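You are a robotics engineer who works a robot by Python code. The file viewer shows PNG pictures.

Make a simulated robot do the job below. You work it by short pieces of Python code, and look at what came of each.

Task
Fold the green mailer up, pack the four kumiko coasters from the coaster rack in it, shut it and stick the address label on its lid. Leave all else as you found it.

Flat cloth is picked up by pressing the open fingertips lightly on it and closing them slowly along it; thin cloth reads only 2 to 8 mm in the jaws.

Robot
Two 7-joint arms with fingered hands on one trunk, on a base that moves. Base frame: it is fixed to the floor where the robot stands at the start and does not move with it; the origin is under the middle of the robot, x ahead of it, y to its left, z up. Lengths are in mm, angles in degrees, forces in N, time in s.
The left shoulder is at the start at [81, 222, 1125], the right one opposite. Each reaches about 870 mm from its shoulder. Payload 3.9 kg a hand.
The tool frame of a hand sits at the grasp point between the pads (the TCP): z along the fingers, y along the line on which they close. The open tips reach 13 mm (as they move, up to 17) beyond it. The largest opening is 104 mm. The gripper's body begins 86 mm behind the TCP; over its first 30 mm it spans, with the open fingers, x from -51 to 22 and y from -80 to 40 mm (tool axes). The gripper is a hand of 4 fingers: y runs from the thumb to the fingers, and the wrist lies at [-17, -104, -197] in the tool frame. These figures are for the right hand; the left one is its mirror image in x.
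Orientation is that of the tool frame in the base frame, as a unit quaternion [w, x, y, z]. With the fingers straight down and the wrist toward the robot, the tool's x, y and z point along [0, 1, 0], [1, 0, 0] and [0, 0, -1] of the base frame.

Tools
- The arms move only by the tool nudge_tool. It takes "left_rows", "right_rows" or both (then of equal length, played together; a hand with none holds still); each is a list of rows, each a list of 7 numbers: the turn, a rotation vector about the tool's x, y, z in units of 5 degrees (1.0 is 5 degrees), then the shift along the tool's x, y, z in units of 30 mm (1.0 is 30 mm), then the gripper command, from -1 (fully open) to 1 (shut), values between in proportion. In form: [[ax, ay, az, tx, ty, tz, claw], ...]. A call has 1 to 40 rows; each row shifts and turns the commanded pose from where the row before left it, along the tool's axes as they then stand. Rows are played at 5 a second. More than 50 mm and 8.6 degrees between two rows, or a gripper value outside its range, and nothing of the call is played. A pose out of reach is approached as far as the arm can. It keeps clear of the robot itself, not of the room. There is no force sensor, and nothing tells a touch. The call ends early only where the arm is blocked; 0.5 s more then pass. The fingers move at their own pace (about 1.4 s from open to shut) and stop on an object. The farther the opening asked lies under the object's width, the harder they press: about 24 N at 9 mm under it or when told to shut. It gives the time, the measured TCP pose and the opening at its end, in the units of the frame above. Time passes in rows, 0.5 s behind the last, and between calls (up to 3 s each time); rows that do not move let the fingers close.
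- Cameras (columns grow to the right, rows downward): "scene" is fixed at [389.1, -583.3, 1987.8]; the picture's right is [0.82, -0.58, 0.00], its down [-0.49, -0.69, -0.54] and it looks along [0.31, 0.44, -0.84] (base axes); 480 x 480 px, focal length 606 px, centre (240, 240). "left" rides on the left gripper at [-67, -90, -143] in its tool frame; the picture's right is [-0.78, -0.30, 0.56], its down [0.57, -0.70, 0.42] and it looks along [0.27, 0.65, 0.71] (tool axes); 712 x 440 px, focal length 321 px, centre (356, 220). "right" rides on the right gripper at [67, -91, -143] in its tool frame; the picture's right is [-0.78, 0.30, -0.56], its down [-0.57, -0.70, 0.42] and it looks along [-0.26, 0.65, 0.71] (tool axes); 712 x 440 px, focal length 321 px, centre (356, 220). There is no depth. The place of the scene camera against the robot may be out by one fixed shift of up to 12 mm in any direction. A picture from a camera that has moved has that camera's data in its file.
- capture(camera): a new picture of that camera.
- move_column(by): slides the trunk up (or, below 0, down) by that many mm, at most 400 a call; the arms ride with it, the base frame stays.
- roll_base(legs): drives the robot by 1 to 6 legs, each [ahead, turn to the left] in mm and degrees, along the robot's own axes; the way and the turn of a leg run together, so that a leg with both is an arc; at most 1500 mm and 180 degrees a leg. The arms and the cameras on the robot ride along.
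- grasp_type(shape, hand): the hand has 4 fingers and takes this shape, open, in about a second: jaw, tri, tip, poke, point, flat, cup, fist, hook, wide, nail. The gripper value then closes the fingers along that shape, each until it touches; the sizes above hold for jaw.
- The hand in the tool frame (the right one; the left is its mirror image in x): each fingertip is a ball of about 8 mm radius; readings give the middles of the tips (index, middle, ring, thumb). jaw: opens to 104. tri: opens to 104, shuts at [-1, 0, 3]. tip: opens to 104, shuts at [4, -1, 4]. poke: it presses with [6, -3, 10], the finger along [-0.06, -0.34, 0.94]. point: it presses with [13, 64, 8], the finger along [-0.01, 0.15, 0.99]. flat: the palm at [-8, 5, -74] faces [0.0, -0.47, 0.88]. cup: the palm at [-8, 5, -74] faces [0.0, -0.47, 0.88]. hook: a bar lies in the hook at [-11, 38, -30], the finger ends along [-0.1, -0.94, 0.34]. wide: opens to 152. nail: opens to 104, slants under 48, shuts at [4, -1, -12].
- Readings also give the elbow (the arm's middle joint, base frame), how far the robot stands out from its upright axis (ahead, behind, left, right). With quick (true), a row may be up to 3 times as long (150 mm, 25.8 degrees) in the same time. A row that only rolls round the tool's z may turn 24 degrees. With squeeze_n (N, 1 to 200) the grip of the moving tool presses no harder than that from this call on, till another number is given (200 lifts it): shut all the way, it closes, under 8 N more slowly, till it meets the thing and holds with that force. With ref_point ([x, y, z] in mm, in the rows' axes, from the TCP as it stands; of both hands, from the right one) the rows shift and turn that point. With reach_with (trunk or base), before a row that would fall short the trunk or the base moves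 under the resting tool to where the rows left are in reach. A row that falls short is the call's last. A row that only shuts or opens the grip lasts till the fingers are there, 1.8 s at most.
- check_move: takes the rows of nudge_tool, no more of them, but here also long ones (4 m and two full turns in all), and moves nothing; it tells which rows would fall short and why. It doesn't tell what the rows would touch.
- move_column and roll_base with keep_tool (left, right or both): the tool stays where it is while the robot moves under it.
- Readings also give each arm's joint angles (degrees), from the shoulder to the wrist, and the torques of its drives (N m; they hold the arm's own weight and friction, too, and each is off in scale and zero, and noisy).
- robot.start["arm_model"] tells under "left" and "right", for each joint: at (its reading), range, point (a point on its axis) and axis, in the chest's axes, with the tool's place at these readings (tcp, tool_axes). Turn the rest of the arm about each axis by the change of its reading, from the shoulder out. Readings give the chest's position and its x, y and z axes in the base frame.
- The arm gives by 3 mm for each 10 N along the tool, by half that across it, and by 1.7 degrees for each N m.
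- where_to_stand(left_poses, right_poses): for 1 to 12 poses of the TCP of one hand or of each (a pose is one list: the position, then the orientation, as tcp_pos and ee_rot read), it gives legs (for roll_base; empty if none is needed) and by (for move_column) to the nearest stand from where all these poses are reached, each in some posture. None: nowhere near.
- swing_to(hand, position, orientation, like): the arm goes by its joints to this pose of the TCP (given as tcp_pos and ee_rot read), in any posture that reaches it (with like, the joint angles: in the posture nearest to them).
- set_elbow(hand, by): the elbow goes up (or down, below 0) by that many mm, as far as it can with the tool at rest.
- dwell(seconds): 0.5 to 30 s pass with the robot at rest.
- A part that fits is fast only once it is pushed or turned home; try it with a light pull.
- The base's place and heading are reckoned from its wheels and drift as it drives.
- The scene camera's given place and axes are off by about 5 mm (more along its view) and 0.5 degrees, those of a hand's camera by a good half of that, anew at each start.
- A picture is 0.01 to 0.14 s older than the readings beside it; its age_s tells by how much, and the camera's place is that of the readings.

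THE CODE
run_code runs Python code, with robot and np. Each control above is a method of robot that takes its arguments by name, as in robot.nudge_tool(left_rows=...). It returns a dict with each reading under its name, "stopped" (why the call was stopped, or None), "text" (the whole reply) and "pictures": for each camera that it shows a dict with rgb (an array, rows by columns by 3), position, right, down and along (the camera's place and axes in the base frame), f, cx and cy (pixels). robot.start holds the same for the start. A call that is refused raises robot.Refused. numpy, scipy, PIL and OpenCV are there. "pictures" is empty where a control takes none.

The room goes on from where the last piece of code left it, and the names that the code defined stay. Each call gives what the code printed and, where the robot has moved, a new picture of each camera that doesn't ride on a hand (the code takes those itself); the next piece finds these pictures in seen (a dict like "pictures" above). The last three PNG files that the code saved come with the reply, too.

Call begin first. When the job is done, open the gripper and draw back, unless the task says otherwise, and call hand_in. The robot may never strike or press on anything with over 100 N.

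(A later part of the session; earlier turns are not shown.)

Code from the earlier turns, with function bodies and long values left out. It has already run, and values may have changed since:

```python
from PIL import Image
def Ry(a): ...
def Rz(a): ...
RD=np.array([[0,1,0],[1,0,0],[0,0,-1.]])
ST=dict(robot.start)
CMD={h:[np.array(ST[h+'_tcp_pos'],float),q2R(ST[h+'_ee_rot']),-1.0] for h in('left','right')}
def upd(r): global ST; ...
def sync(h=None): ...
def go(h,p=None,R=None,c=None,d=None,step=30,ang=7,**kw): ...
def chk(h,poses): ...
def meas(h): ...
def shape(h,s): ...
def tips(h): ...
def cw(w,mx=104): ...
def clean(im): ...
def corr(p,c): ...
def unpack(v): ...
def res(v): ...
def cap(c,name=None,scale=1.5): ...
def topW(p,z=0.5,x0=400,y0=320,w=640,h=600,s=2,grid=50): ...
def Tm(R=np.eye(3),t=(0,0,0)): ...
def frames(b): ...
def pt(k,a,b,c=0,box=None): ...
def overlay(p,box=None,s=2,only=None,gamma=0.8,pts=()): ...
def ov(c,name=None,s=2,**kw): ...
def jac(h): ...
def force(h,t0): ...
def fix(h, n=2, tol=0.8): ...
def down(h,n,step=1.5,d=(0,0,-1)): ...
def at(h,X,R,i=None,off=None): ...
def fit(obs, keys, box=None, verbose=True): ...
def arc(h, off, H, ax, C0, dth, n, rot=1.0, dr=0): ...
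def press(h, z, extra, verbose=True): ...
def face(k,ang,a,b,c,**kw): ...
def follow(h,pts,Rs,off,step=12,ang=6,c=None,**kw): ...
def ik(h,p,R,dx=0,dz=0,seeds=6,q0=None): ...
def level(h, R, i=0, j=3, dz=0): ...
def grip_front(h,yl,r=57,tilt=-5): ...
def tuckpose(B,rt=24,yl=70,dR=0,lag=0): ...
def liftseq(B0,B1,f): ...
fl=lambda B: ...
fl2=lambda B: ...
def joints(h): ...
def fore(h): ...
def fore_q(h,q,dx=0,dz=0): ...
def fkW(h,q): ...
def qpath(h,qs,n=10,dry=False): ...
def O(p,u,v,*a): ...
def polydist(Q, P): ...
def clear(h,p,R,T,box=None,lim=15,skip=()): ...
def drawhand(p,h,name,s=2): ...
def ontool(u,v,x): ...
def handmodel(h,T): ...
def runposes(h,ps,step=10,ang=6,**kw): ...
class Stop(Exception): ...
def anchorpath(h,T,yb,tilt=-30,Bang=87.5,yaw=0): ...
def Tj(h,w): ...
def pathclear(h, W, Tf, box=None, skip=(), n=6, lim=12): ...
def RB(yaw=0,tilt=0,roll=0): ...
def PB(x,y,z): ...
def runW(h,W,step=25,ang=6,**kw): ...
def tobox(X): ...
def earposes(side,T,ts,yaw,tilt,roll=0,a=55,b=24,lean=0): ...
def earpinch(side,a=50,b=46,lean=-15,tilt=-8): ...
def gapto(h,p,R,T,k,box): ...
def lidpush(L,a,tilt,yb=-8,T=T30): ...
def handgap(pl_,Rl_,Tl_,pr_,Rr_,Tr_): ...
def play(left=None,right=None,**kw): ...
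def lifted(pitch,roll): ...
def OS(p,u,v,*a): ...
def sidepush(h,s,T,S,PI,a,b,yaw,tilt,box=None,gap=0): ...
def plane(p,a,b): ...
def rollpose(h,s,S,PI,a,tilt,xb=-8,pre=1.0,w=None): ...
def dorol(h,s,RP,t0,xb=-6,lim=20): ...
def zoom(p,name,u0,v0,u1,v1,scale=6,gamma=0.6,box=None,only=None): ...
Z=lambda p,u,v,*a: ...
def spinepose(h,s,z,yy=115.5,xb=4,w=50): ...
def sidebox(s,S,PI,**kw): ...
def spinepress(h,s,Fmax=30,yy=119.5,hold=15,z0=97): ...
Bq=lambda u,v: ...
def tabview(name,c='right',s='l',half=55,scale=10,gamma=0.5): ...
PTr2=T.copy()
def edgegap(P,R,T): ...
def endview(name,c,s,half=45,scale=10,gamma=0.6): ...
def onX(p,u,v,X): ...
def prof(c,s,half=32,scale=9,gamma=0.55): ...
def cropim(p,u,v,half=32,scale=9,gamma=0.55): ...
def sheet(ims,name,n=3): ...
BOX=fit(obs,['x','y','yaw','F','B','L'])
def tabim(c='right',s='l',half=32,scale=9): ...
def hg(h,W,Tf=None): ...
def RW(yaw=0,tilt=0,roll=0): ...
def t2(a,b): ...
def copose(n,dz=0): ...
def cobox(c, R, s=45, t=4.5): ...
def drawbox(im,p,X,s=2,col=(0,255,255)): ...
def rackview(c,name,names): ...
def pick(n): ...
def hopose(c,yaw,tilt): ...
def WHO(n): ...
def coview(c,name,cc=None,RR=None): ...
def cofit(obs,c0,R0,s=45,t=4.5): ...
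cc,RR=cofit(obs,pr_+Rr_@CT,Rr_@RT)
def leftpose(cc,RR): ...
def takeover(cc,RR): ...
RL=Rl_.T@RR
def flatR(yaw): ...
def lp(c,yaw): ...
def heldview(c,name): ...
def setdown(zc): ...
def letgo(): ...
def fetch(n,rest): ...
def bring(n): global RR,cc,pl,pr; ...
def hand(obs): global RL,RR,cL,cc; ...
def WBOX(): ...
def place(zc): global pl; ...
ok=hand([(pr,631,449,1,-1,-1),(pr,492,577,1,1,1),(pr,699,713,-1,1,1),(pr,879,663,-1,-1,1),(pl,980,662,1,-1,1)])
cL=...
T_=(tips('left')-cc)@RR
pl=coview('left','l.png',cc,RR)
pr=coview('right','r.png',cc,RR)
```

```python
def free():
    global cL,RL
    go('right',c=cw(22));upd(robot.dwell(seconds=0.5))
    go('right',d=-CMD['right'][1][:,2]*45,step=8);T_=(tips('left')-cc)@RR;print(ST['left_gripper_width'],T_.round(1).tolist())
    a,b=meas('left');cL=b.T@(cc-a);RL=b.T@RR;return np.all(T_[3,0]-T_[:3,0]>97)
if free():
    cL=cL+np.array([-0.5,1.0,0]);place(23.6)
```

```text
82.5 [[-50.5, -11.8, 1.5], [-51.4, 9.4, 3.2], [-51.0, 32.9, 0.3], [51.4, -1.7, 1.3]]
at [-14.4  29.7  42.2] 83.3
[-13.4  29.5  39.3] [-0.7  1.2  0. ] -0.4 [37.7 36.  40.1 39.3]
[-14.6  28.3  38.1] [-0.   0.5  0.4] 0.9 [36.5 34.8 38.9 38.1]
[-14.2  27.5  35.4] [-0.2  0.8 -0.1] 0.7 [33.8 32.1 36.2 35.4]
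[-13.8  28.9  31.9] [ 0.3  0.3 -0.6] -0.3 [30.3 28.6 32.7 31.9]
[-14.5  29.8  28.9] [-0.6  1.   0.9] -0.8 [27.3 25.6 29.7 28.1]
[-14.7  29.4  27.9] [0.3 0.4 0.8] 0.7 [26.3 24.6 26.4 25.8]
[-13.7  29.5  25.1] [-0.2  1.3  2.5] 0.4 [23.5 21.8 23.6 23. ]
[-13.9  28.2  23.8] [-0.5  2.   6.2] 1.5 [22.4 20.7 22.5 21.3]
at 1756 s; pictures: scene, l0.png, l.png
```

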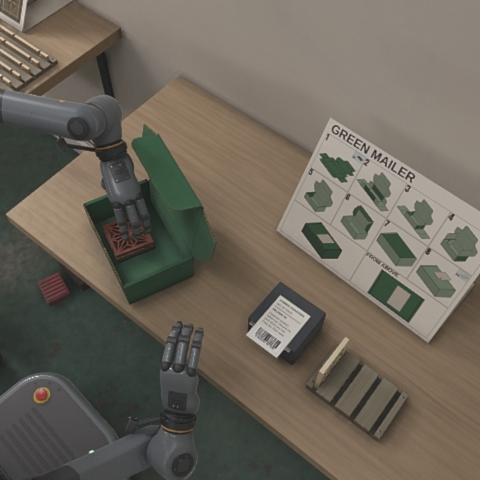

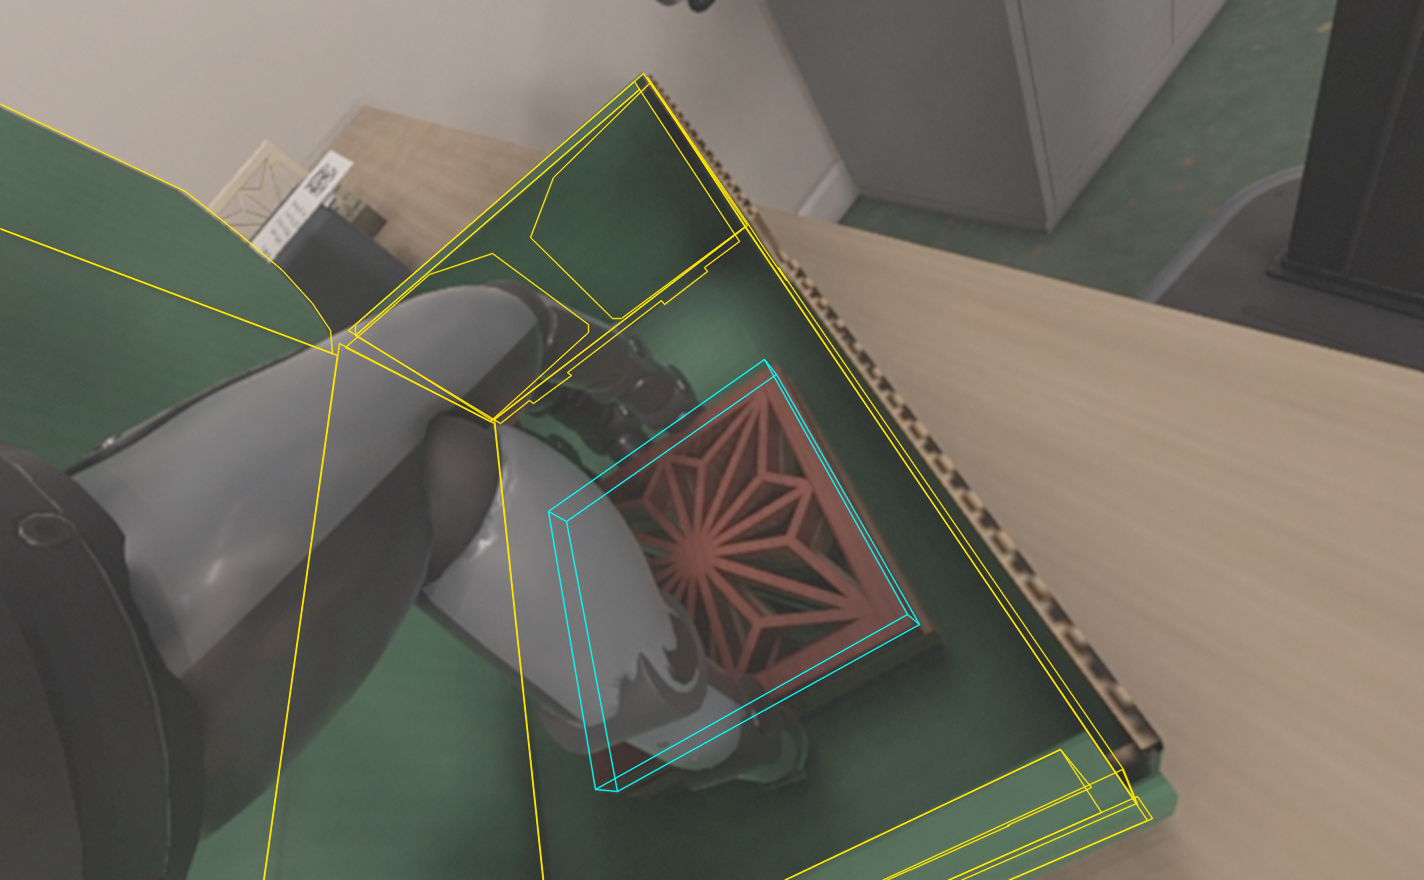

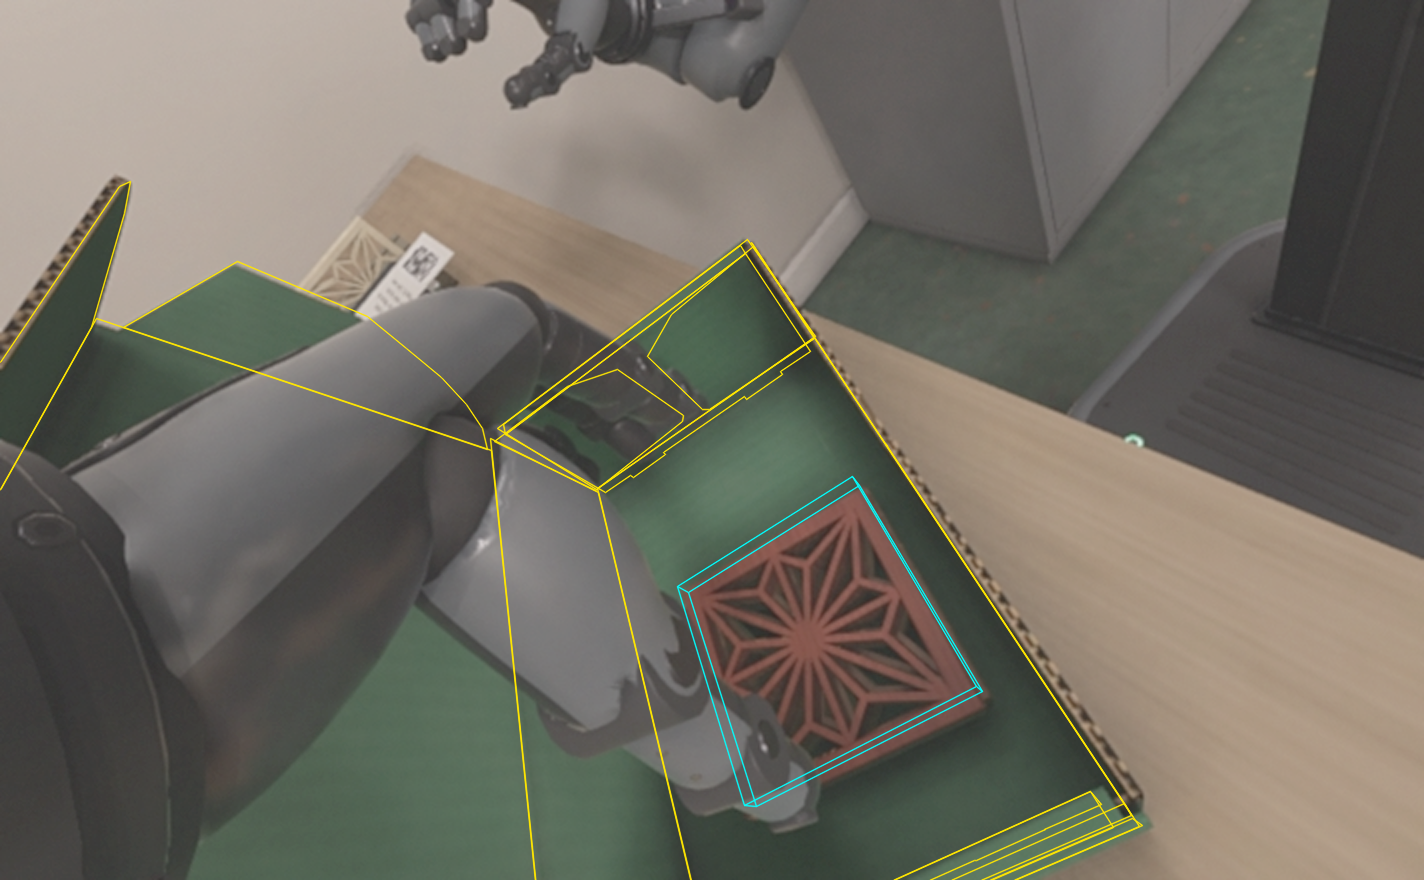

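```python
p=fetch('cream',[]);Image.open('r.png').save('r0.png')
bring('cream')
```

```text
err [3.9 2.1 0.8]
w 2.2 [[7.6, 7.6, 3.0], [-10.7, 9.5, 2.8], [-30.3, 7.4, 1.4], [-0.1, -12.9, 2.7]]
[-0.8  1.  -1.5] 2.0
[-2.6  1.3 -0.4] 1.9
2.1 [-25.  13.   2.  94. -21.  69.  45.]
[41]
at 1789 s; pictures: scene, r0.png, l.png, r.png
```

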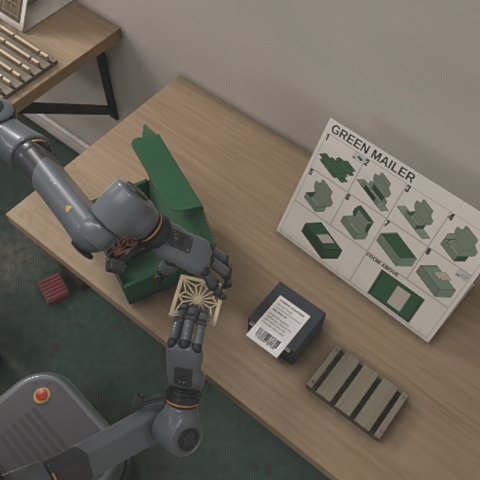

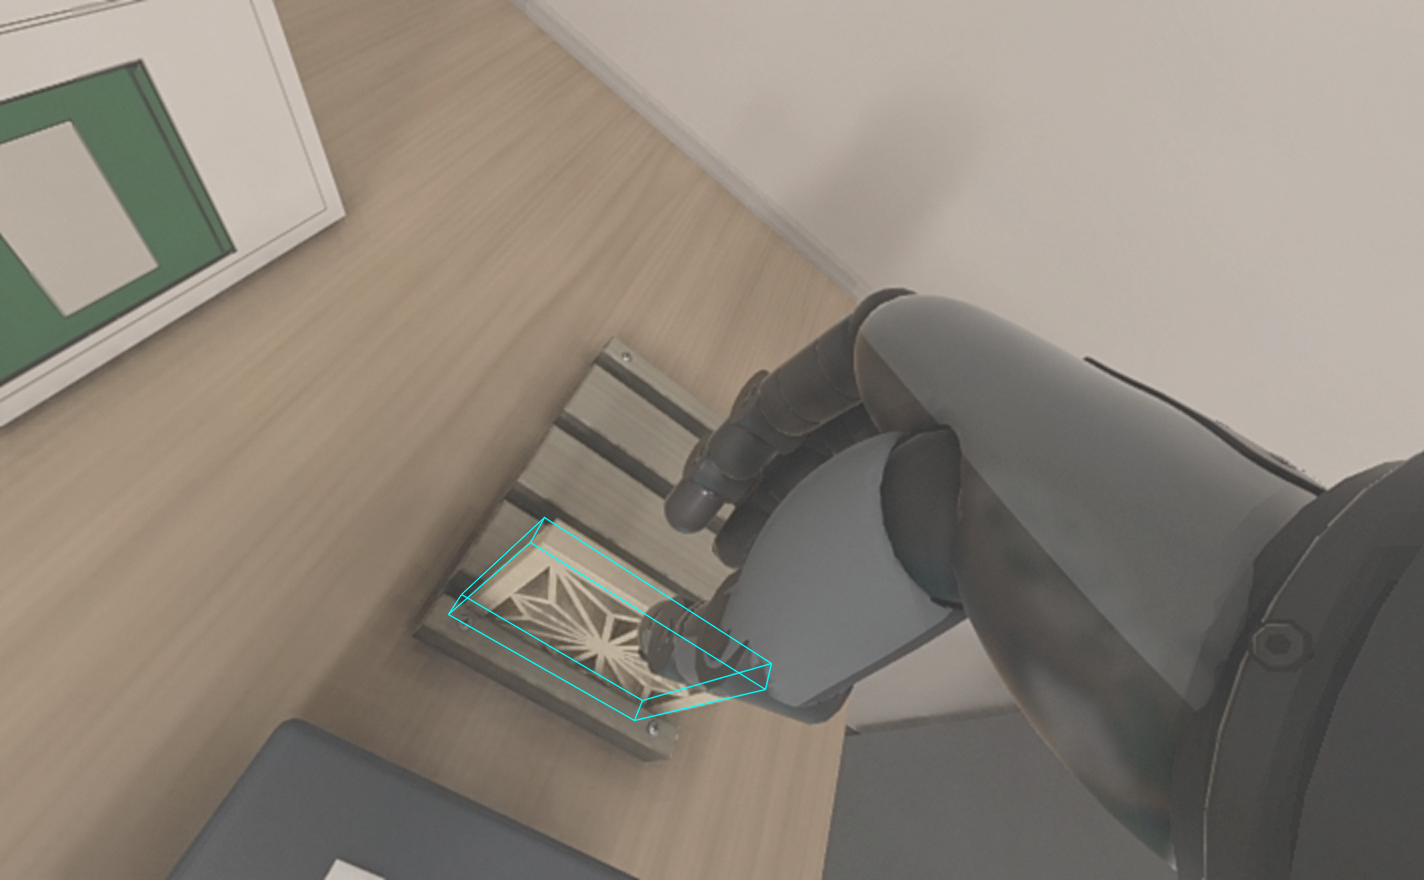

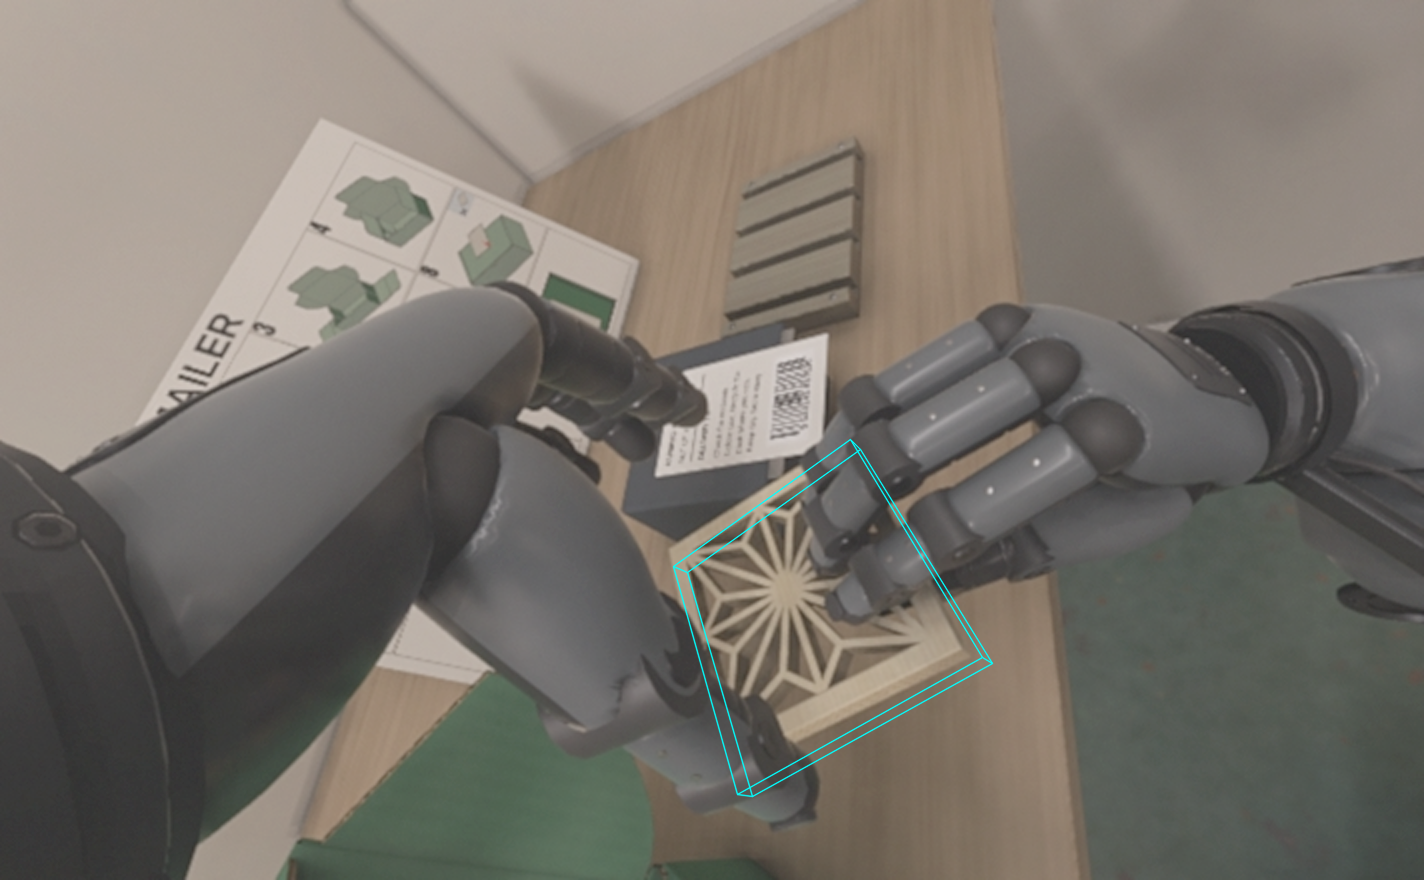

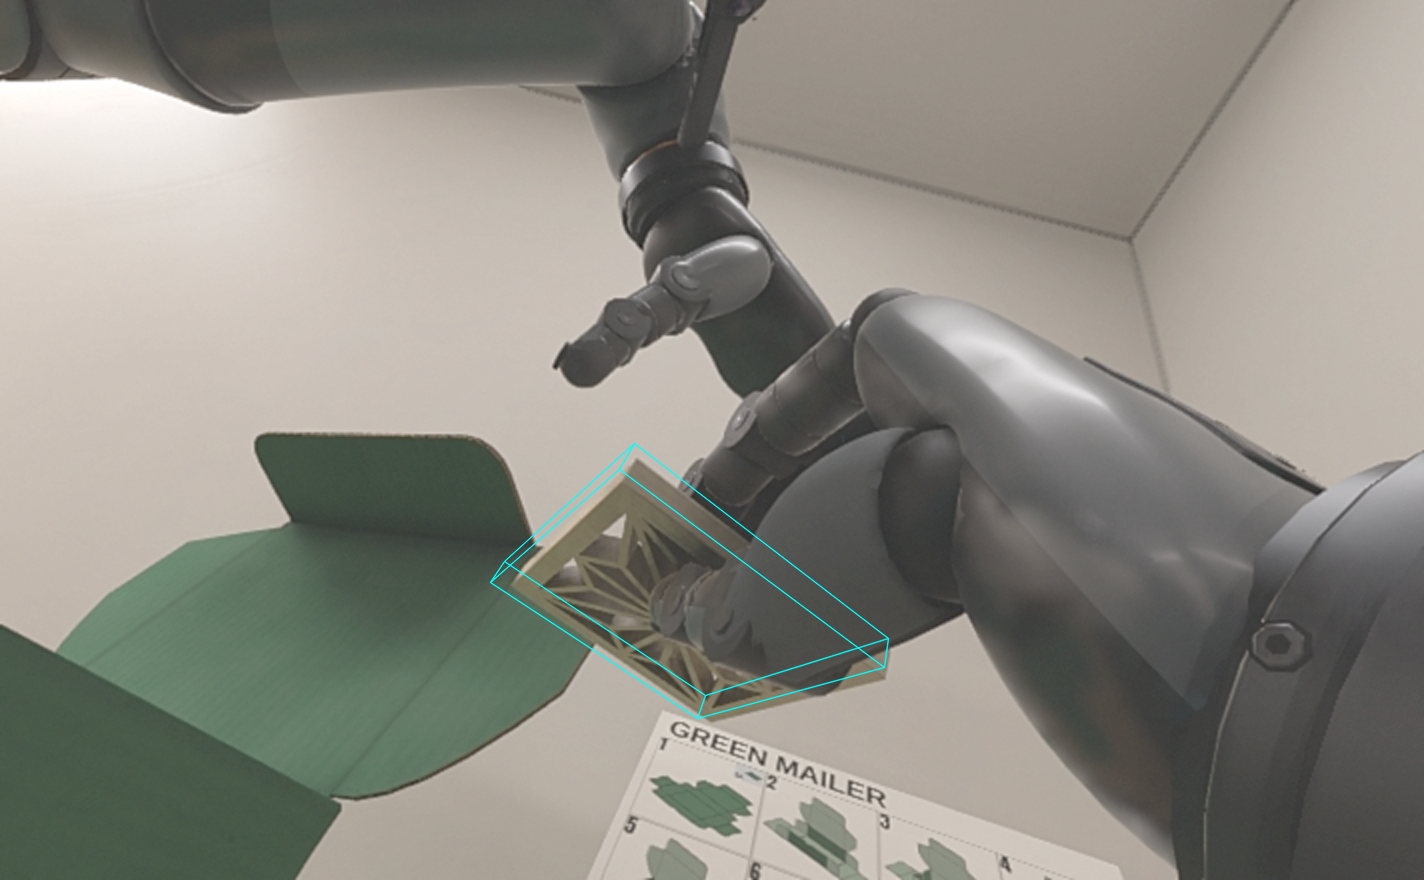

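```python
obs=[(pr,638,458,1,-1,-1),(pr,502,585,1,1,1),(pr,709,722,-1,1,1),(pr,886,678,-1,-1,1),(pl,974,654,1,-1,1),(pl,669,551,-1,1,-1)]
CL=np.array([2,0,2.5])
cc,RR=cofit(obs,cc,RR);P,R=leftpose(cc,RR)
go('left',p=P+[0,0,22],R=R,step=12);fix('left');go('left',d=[0,0,-22],step=6)
e=P-meas('left')[0]
if np.abs(e).max()>1.2: go('left',d=e)
print(P-meas('left')[0],((tips('left')-cc)@RR).round(1).tolist())
takeover(cc,RR);T_=(tips('left')-cc)@RR;print(T_[3,0]-T_[:3,0])
if np.all(T_[3,0]-T_[:3,0]>98) and np.all(T_[:,2]>-2.5) and np.all(T_[:,2]<5):
    if free():
        cL=cL+np.array([-0.5,1.0,0]);place(32.6)
else:
    pl=coview('left','l.png',cc,RR);pr=coview('right','r.png',cc,RR)
```

```text
shift [ 4.5 -2.4  0.7] rot [ 1.6 -0.9 -1.4] res [ 0.9 -0.4  1.7  1.1 -0.2 -0.   1.5  0.3  0.7  2.2 -1.4  2.4]
[ 0.6 -0.6 -0.1] [[-56.1, -14.0, -0.1], [-59.3, 8.7, 1.9], [-58.4, 32.9, 0.2], [60.9, -2.3, -1.8]]
left w 85.7 [[-51.6, -13.9, 0.6], [-51.9, 9.1, 2.3], [-52.3, 32.6, -0.4], [49.9, -1.4, 0.6]]
[101.6 101.8 102.2]
85.7 [[-51.6, -14.3, 0.4], [-51.9, 8.8, 2.1], [-52.3, 32.3, -0.6], [49.9, -1.7, 0.8]]
at [-13.6  29.3  51.3] 83.5
[-12.1  29.   46.2] [-0.3  0.5  1.6] -2.6 [45.4 44.4 46.1 45.2]
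[-13.2  27.7  45.3] [-0.9  0.9  2. ] -1.0 [44.4 43.4 45.1 44.4]
[-11.5  27.3  41.7] [-0.2  0.2  0.4] -2.1 [40.9 39.9 41.6 40.7]
[-13.6  28.9  38.9] [-0.1  0.4  0.8] -2.4 [38.  37.  38.7 38. ]
[-12.5  27.4  36.6] [ 0.4 -0.9  0.7] -2.2 [35.7 34.8 36.4 35.7]
[-13.5  27.9  36.8] [1.1 0.2 4. ] 0.5 [35.6 34.7 36.3 36.3]
[-13.8  27.9  34.6] [0.5 2.2 8.8] 0.8 [33.1 32.2 33.9 34.4]
at 1822 s; pictures: scene, l0.png, l.png
```

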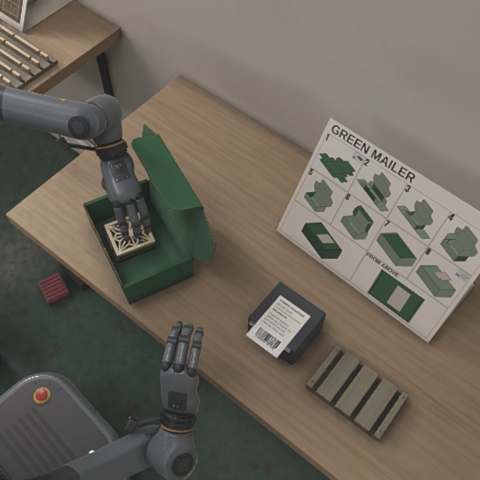

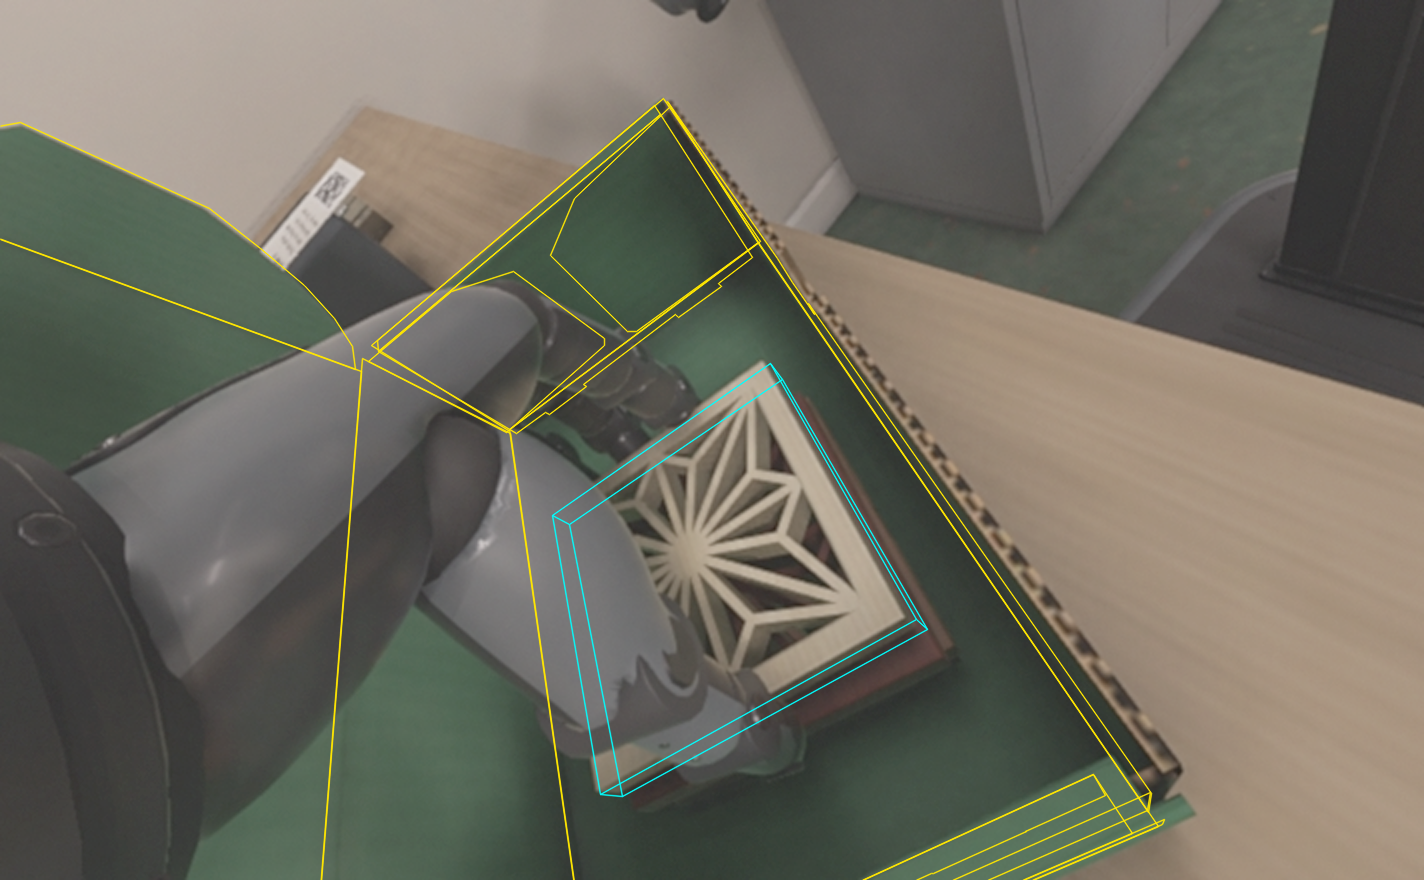

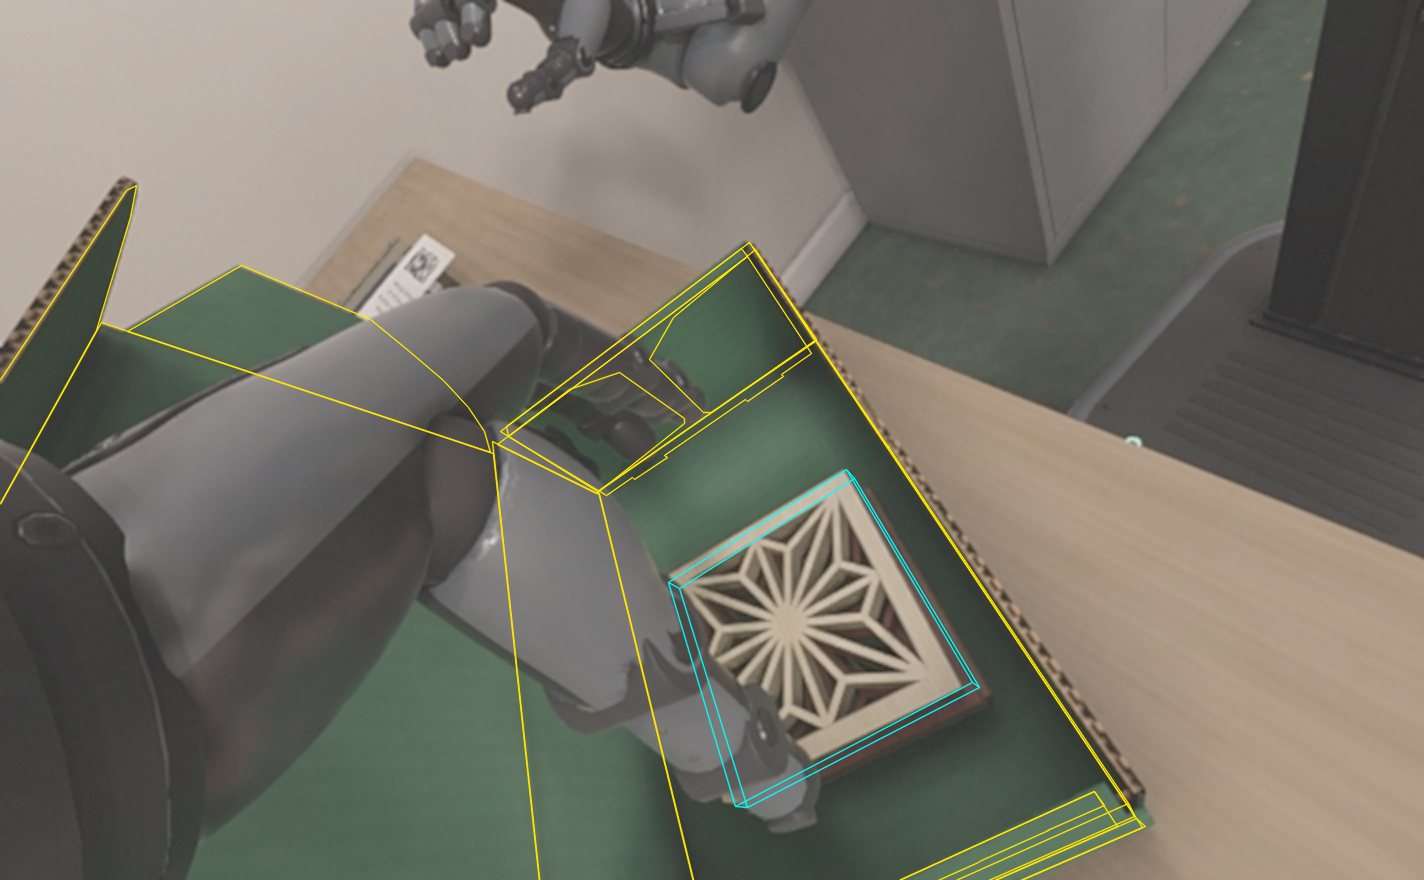

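```python
sync()
go('left',p=PB(-70,30,200),R=RB(-60,-15),c=cw(40),step=22)
def wingpush(h,s,T,Wa,a,b,yaw,tilt,gap=0,box=None):
    g=1 if s=='l' else -1;bx=dict(box or BOX,**{'W'+s:Wa});R=RB(-g*yaw,tilt);c=-40.
    for i in range(8): c+=gapto(h,pt('W'+s,a,-g*b,c,box=bx)-R@T[0],R,T,'W'+s,bx)-gap
    return [pt('W'+s,a,-g*b,c,box=bx)-R@T[0],R,bx]
WP=[(0,54,92,92,-40),(15,54,92,90,-40),(30,54,92,88,-40),(45,54,92,85,-40),(60,54,92,82,-40),(75,54,92,80,-42),(88,54,92,80,-45),(99,54,92,80,-48)]
def tuckgrip(h,yl,a=47,box=None):
    b=box or BOX;R=Rz(b['yaw'])@Ry(-(b['B']+b['L']+b['T']-90))@RD
    return [pt('T',a,yl,box=b)-R@np.array([0,0,3.]),R]
Gl=tuckgrip('left',25);print(clear('left',*Gl,Tj('left',36)),ik('left',*Gl,seeds=2))
qq=[20,60,-30,110,50,-40,0]
for wp in WP:
    P,R,b=wingpush('right','r',PTr2,*wp);e=ik('right',P,R,q0=qq,seeds=1);qq=e[1]
    print(wp,tobox(P+R@PTr2[0]).round(),clear('right',P,R,PTr2,b,lim=12),e[0],e[1].round(),handgap(*Gl,Tj('left',5),P,R,PTr2))
pl=ov('left');ps=ov('scene')
```

```text
{} (0.0, array([-12.3, -12.2, -29.3, 116.5,  29.8,  -1.1, -46.6]), 10.8)
(0, 54, 92, 92, -40) [ 117. -164.  163.] {'Wr': (0, 'idx')} 0.0 [ 16.  46.  -3.  83. 121. -74. -77.] 187
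(15, 54, 92, 90, -40) [ 100. -164.  167.] {'Wr': (0, 'idx')} 0.0 [ 10.  48.  -1.  91. 121. -70. -75.] 183
(30, 54, 92, 88, -40) [  86. -161.  170.] {'Wr': (0, 'idx')} 0.0 [  5.  48.   0.  97. 120. -66. -73.] 177
(45, 54, 92, 85, -40) [  74. -155.  173.] {'Wr': (0, 'idx')} 0.0 [  1.  49.   1. 104. 119. -61. -70.] 167
(60, 54, 92, 82, -40) [  64. -145.  176.] {'Wr': (0, 'idx')} 0.0 [ -3.  49.   1. 110. 116. -55. -67.] 155
(75, 54, 92, 80, -42) [  56. -133.  177.] {'Wr': (0, 'idx')} 0.0 [ -6.  48.   1. 113. 115. -51. -66.] 141
(88, 54, 92, 80, -45) [  52. -121.  178.] {'Wr': (0, 'idx')} 0.0 [ -6.  45.   0. 113. 116. -51. -69.] 129
(99, 54, 92, 80, -48) [  51. -111.  179.] {'Wr': (0, 'idx')} 0.0 [ -5.  42.  -1. 112. 117. -51. -72.] 119
at 1824 s; pictures: scene, left.png, scene.png
```

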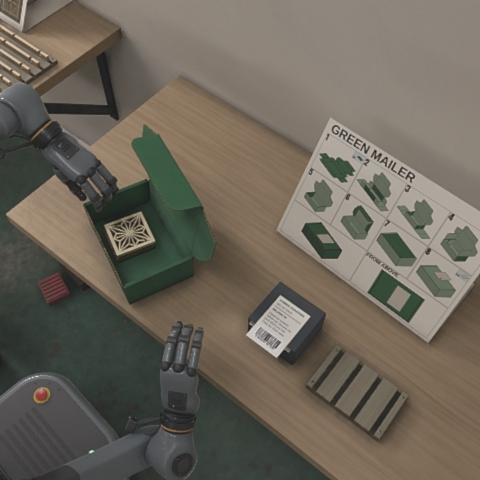

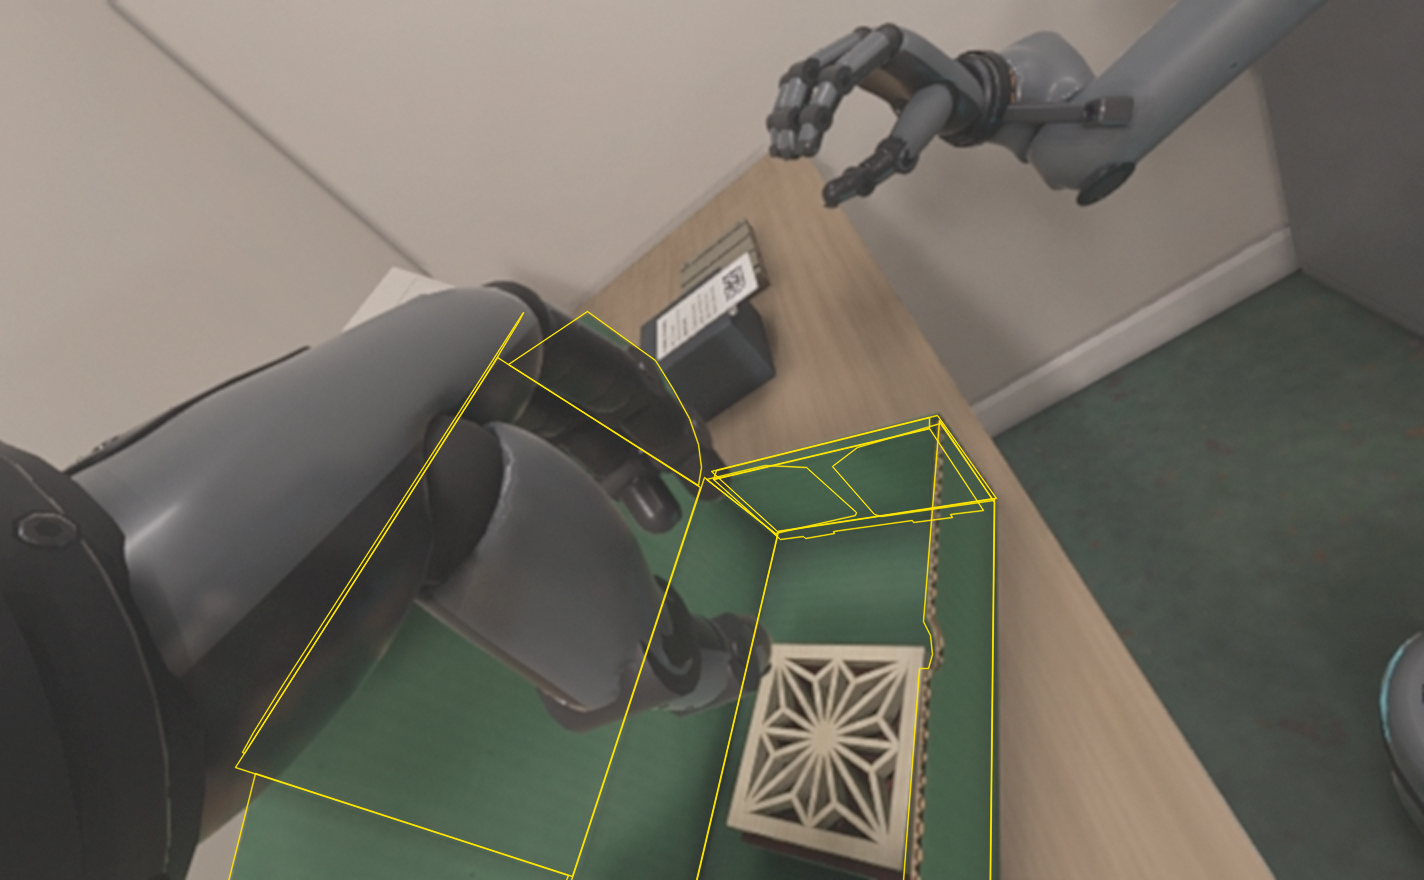

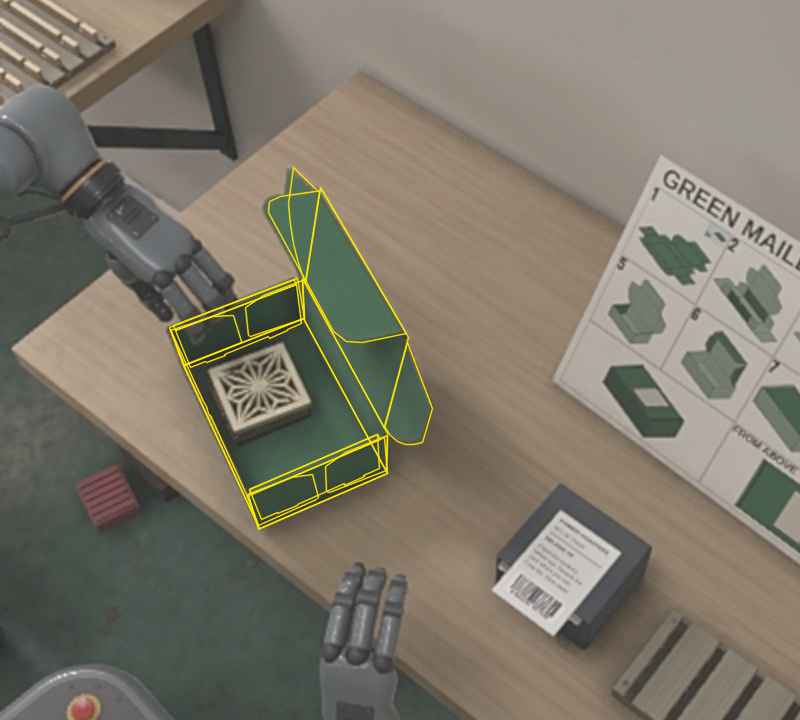

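```python
def tuckgrip(h,yl,a=47,turn=22,box=None,back=0):
    b=box or BOX;g=1 if h=='left' else -1;R=Rz(b['yaw'])@Ry(-(b['B']+b['L']+b['T']-90))@RD@Ry(-g*turn)
    return [pt('T',a,yl,box=b)-R@np.array([0,0,3.+back]),R]
Gl=tuckgrip('left',25);print(tobox(Gl[0]-Gl[1][:,2]*100),tobox(Gl[0]))
Wl=[[CMD['left'][0],CMD['left'][1],40],[PB(-30,60,235),RB(-35,-45),36],tuckgrip('left',25,back=50)+[36],Gl+[36]]
pathclear('left',Wl,lambda w:Tj('left',w));r=chk('left',Wl[1:])
```

```text
[-18.5  63.6 263.2] [ 70.2  26.1 236.4]
[-41.  56. 235.] {} ik 0.0 15.0 fore [-183.  225.  247.] elb [-399.  483.  307.]
[  7.  24. 250.] {} ik 0.0 15.1 fore [-190.  154.  248.] elb [-369.  445.  256.]
[ 43.  -8. 236.] {} ik 0.0 24.7 fore [-153.  124.  235.] elb [-355.  398.  214.]
every row is in reach
left fingertips at the last pose, as now bent (base frame): [[718.0, 146.0, 1061.0], [728.0, 164.0, 1060.0], [735.0, 184.0, 1059.0], [706.0, 157.0, 1009.0]]
at 1824 s; pictures: scene
```

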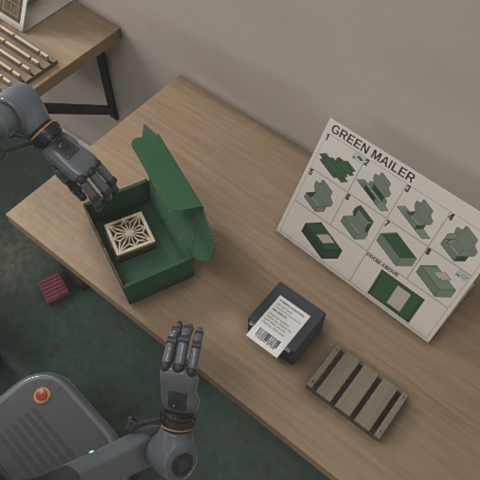

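```python
runW('left',Wl[1:3],step=25);fix('left');runW('left',Wl[3:],step=10)
P0,R0,b=wingpush('right','r',PTr2,*WP[0],gap=10);ex=Rz(BOX['yaw'])[:,0];ey=Rz(BOX['yaw'])[:,1]
sync('right')
Wr=[[CMD['right'][0],CMD['right'][1],20],[np.array([-110,-310,205.]),RW(45,-60),20],[P0-ey*60-ex*60+[0,0,45],R0,20],[P0-ey*60+[0,0,30],R0,20],[P0,R0,20]]
pathclear('right',Wr[:3],lambda w:Tj('right',w));pathclear('right',Wr[2:],lambda w:PTr2);r=chk('right',Wr[1:]);print(hg('right',Wr))
pl=ov('left')
```

```text
[-110. -310.  205.] {'table': (6, 'wrist')} ik 0.0 35.3 fore [-261. -463.  154.] elb [-590. -398.  219.]
[ -41. -293.  166.] {} ik 0.0 41.5 fore [ -95. -506.  190.] elb [-426. -470.  270.]
[  16. -312.  151.] {} ik 0.0 33.9 fore [ -40. -525.  175.] elb [-362. -444.  259.]
[  35. -255.  121.] {'Wr': (10, 'idx')} ik 0.0 39.6 fore [ -21. -467.  145.] elb [-347. -420.  239.]
every row is in reach
right fingertips at the last pose, as now bent (base frame): [[743.0, -69.0, 931.0], [762.0, -71.0, 931.0], [781.0, -75.0, 935.0], [748.0, -100.0, 907.0]]
[298, 263, 263, 222]
at 1829 s; pictures: scene, left.png
```

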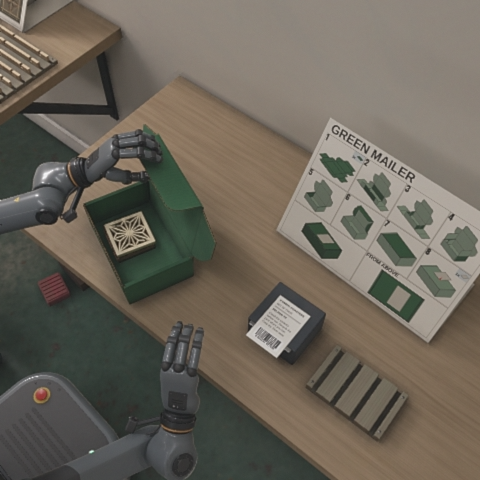

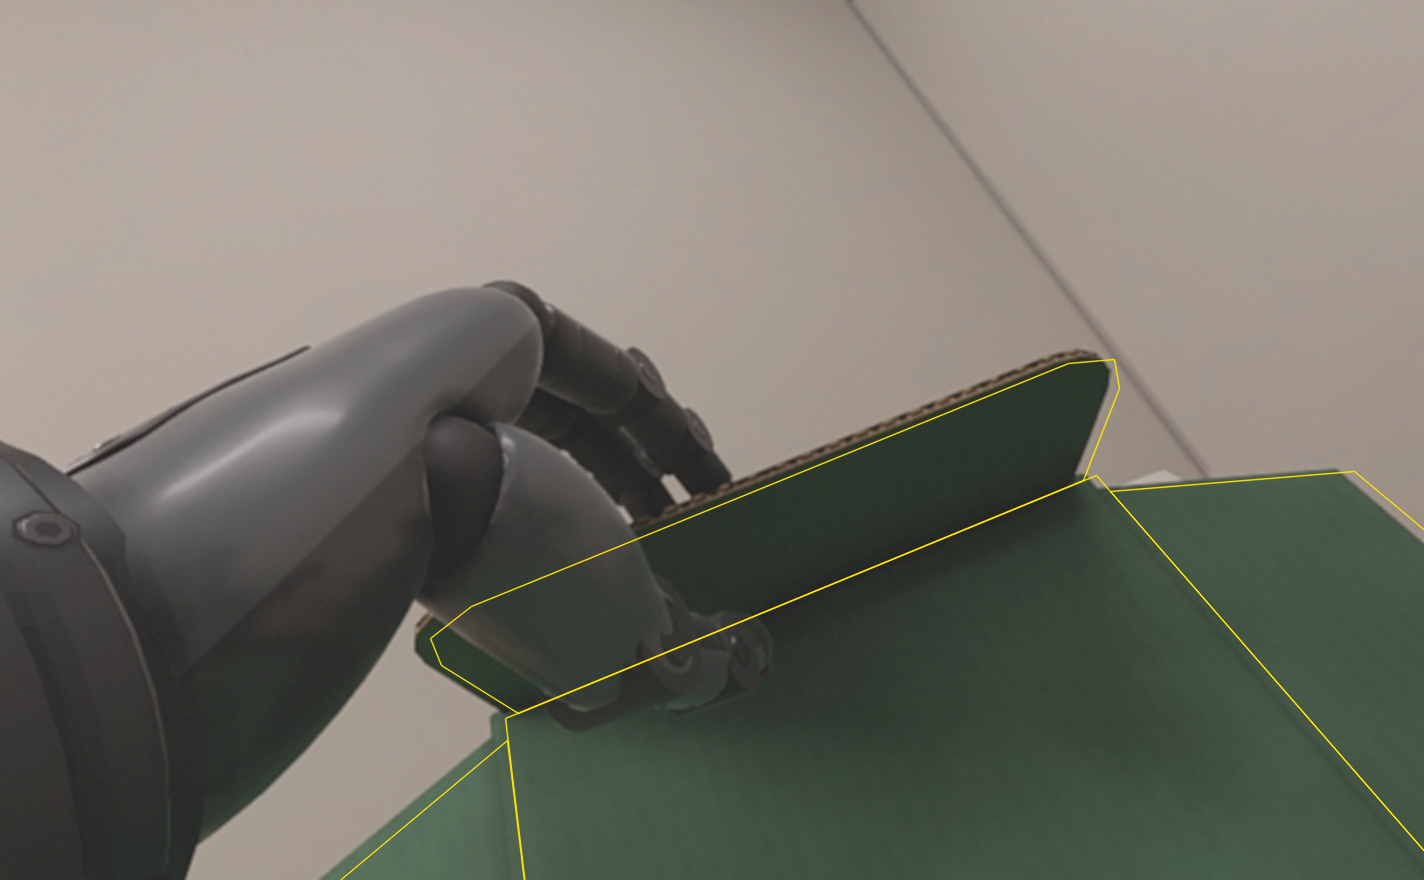

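```python
go('left',c=1.0,squeeze_n=20);go('left');print(ST['left_gripper_width']);sync('left')
WP=[(0,54,92,95,-27),(15,54,92,92,-27),(30,54,92,90,-27),(45,54,92,87,-27),(60,54,92,84,-28),(75,54,92,82,-30),(88,54,92,80,-32),(99,54,92,80,-34)]
for wp in WP[::3]+WP[-1:]:
    P,R,b=wingpush('right','r',PTr2,*wp);print(wp,clear('right',P,R,PTr2,b,lim=12))
P0,R0,b=wingpush('right','r',PTr2,*WP[0],gap=10)
Wr=[[CMD['right'][0],CMD['right'][1],20],[np.array([-110,-310,205.]),RW(45,-55),20],[P0-ey*70-ex*60+[0,0,55],R0,20],[P0-ey*55+[0,0,35],R0,20],[P0,R0,20]]
pathclear('right',Wr[2:],lambda w:PTr2)
runW('right',Wr[1:3],step=25);shape('right','point');go('right',c=-1.0);runposes('right',Wr[3:4],step=20);print(ST['right_fingertips'],np.round(ST['right_joint angles']),fore('right').round())
runposes('right',Wr[4:],step=12);fix('right');print(fore('right').round())
pr=ov('right');ps=ov('scene')
```

```text
0.1
(0, 54, 92, 95, -27) {'Wr': (0, 'idx')}
(45, 54, 92, 87, -27) {'Wr': (0, 'idx')}
(88, 54, 92, 80, -32) {'Wr': (0, 'idx')}
(99, 54, 92, 80, -34) {'Wr': (0, 'idx')}
[  20. -315.  167.] {} ik 0.0 33.7 fore [ -15. -522.  239.] elb [-347. -457.  290.]
[  37. -263.  132.] {'Wr': (10, 'idx')} ik 0.0 39.7 fore [   2. -470.  204.] elb [-332. -437.  271.]
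[[12.7, 63.6, -0.5], [-10.8, -6.8, -55.6], [-30.2, -10.0, -60.3], [18.0, 30.2, -25.9]] [ 26.  65. -28.  65. -44.  78.  84.] [ -16. -523.  242.]
[   0. -469.  207.]
at 1840 s; pictures: scene, right.png, scene.png
```

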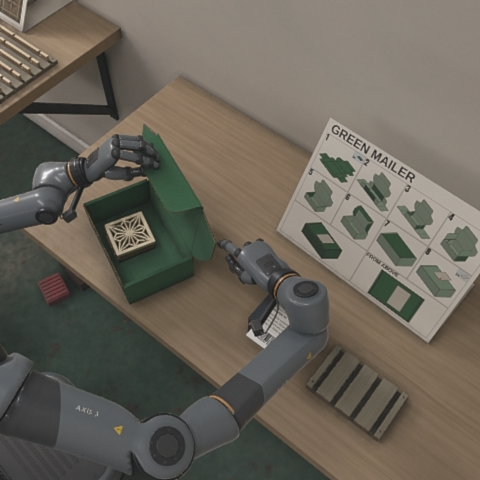

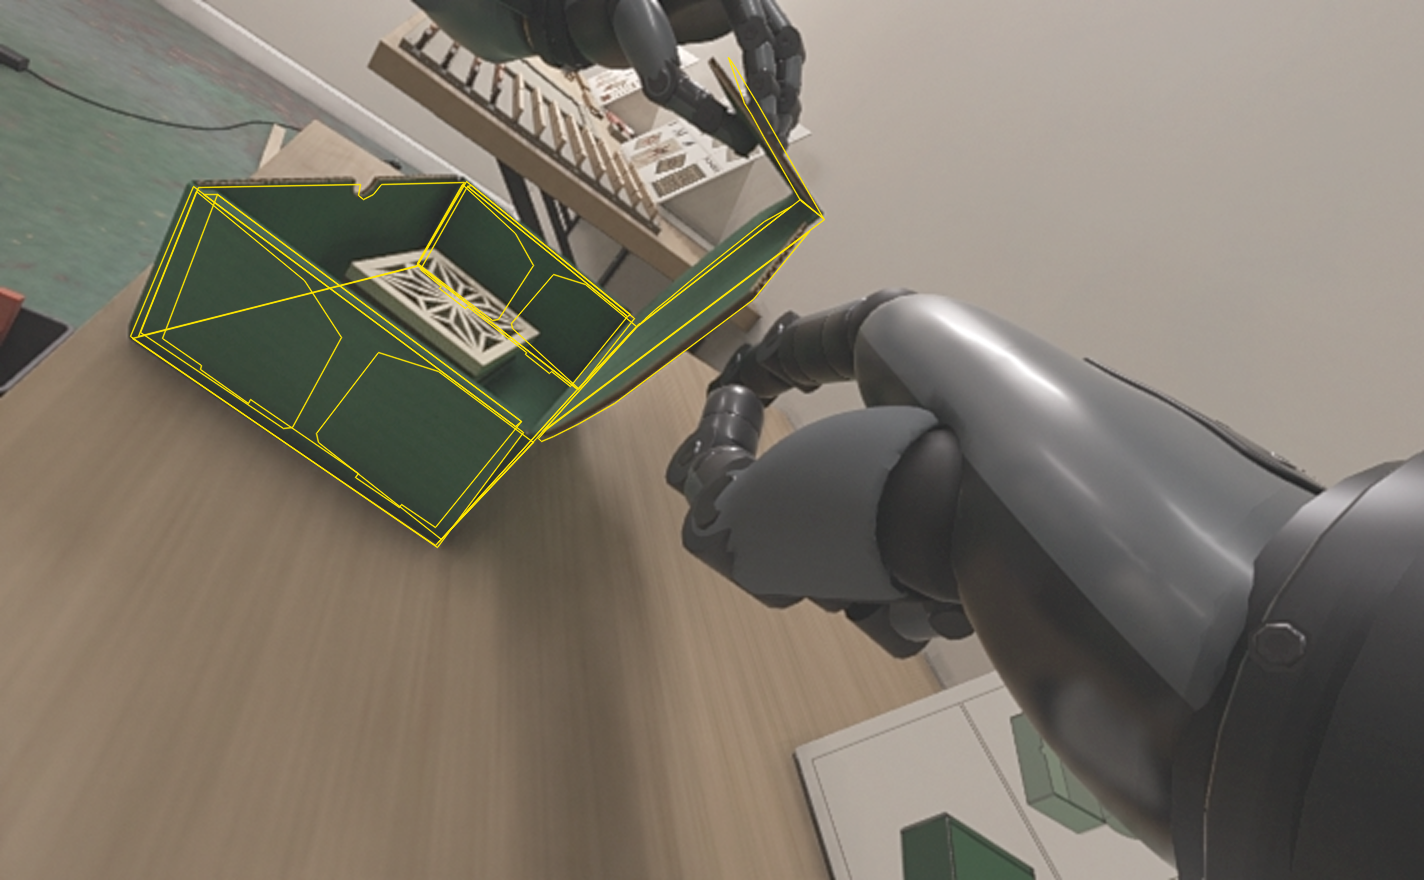

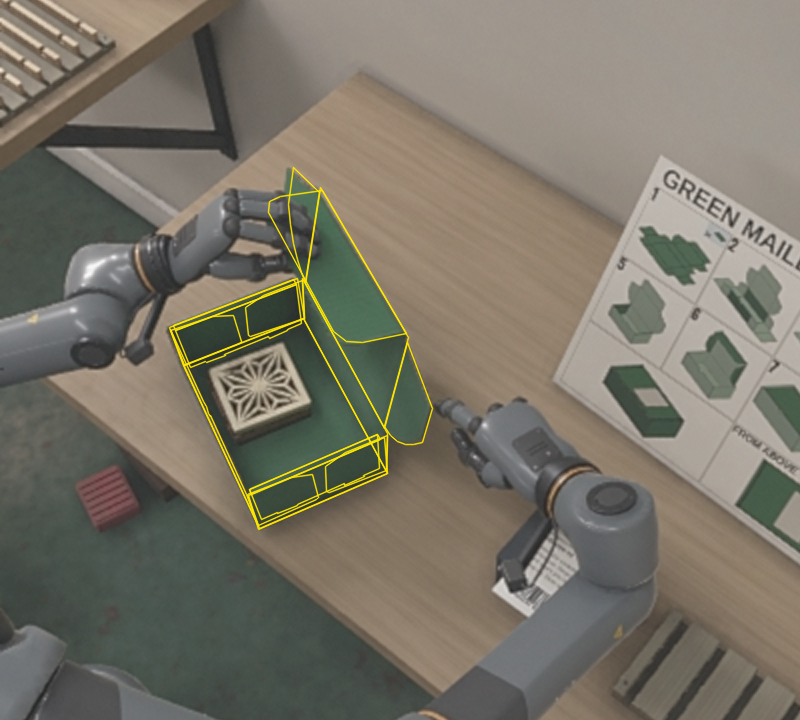

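```python
tr0=np.array(ST['right_joint torques']);tl0=np.array(ST['left_joint torques'])
for wp in WP[:4]:
    P,R,b=wingpush('right','r',PTr2,*wp);runposes('right',[[P,R]],step=5);print(wp[0],force('right',tr0),force('left',tl0))
pr=ov('right',box=b);pl=ov('left',box=b);ps=ov('scene',box=b)
```

```text
0 [ 1.3  1.9 -0. ] [-1.3  1.4  0.4]
15 [0.3 0.1 1.1] [-3.2  0.6  0. ]
30 [3.4 1.8 0.4] [-2.2  0.8 -0.6]
45 [ 4.2  2.6 -0.1] [-0.6  0.4 -0.2]
at 1845 s; pictures: scene, right.png, left.png, scene.png
```

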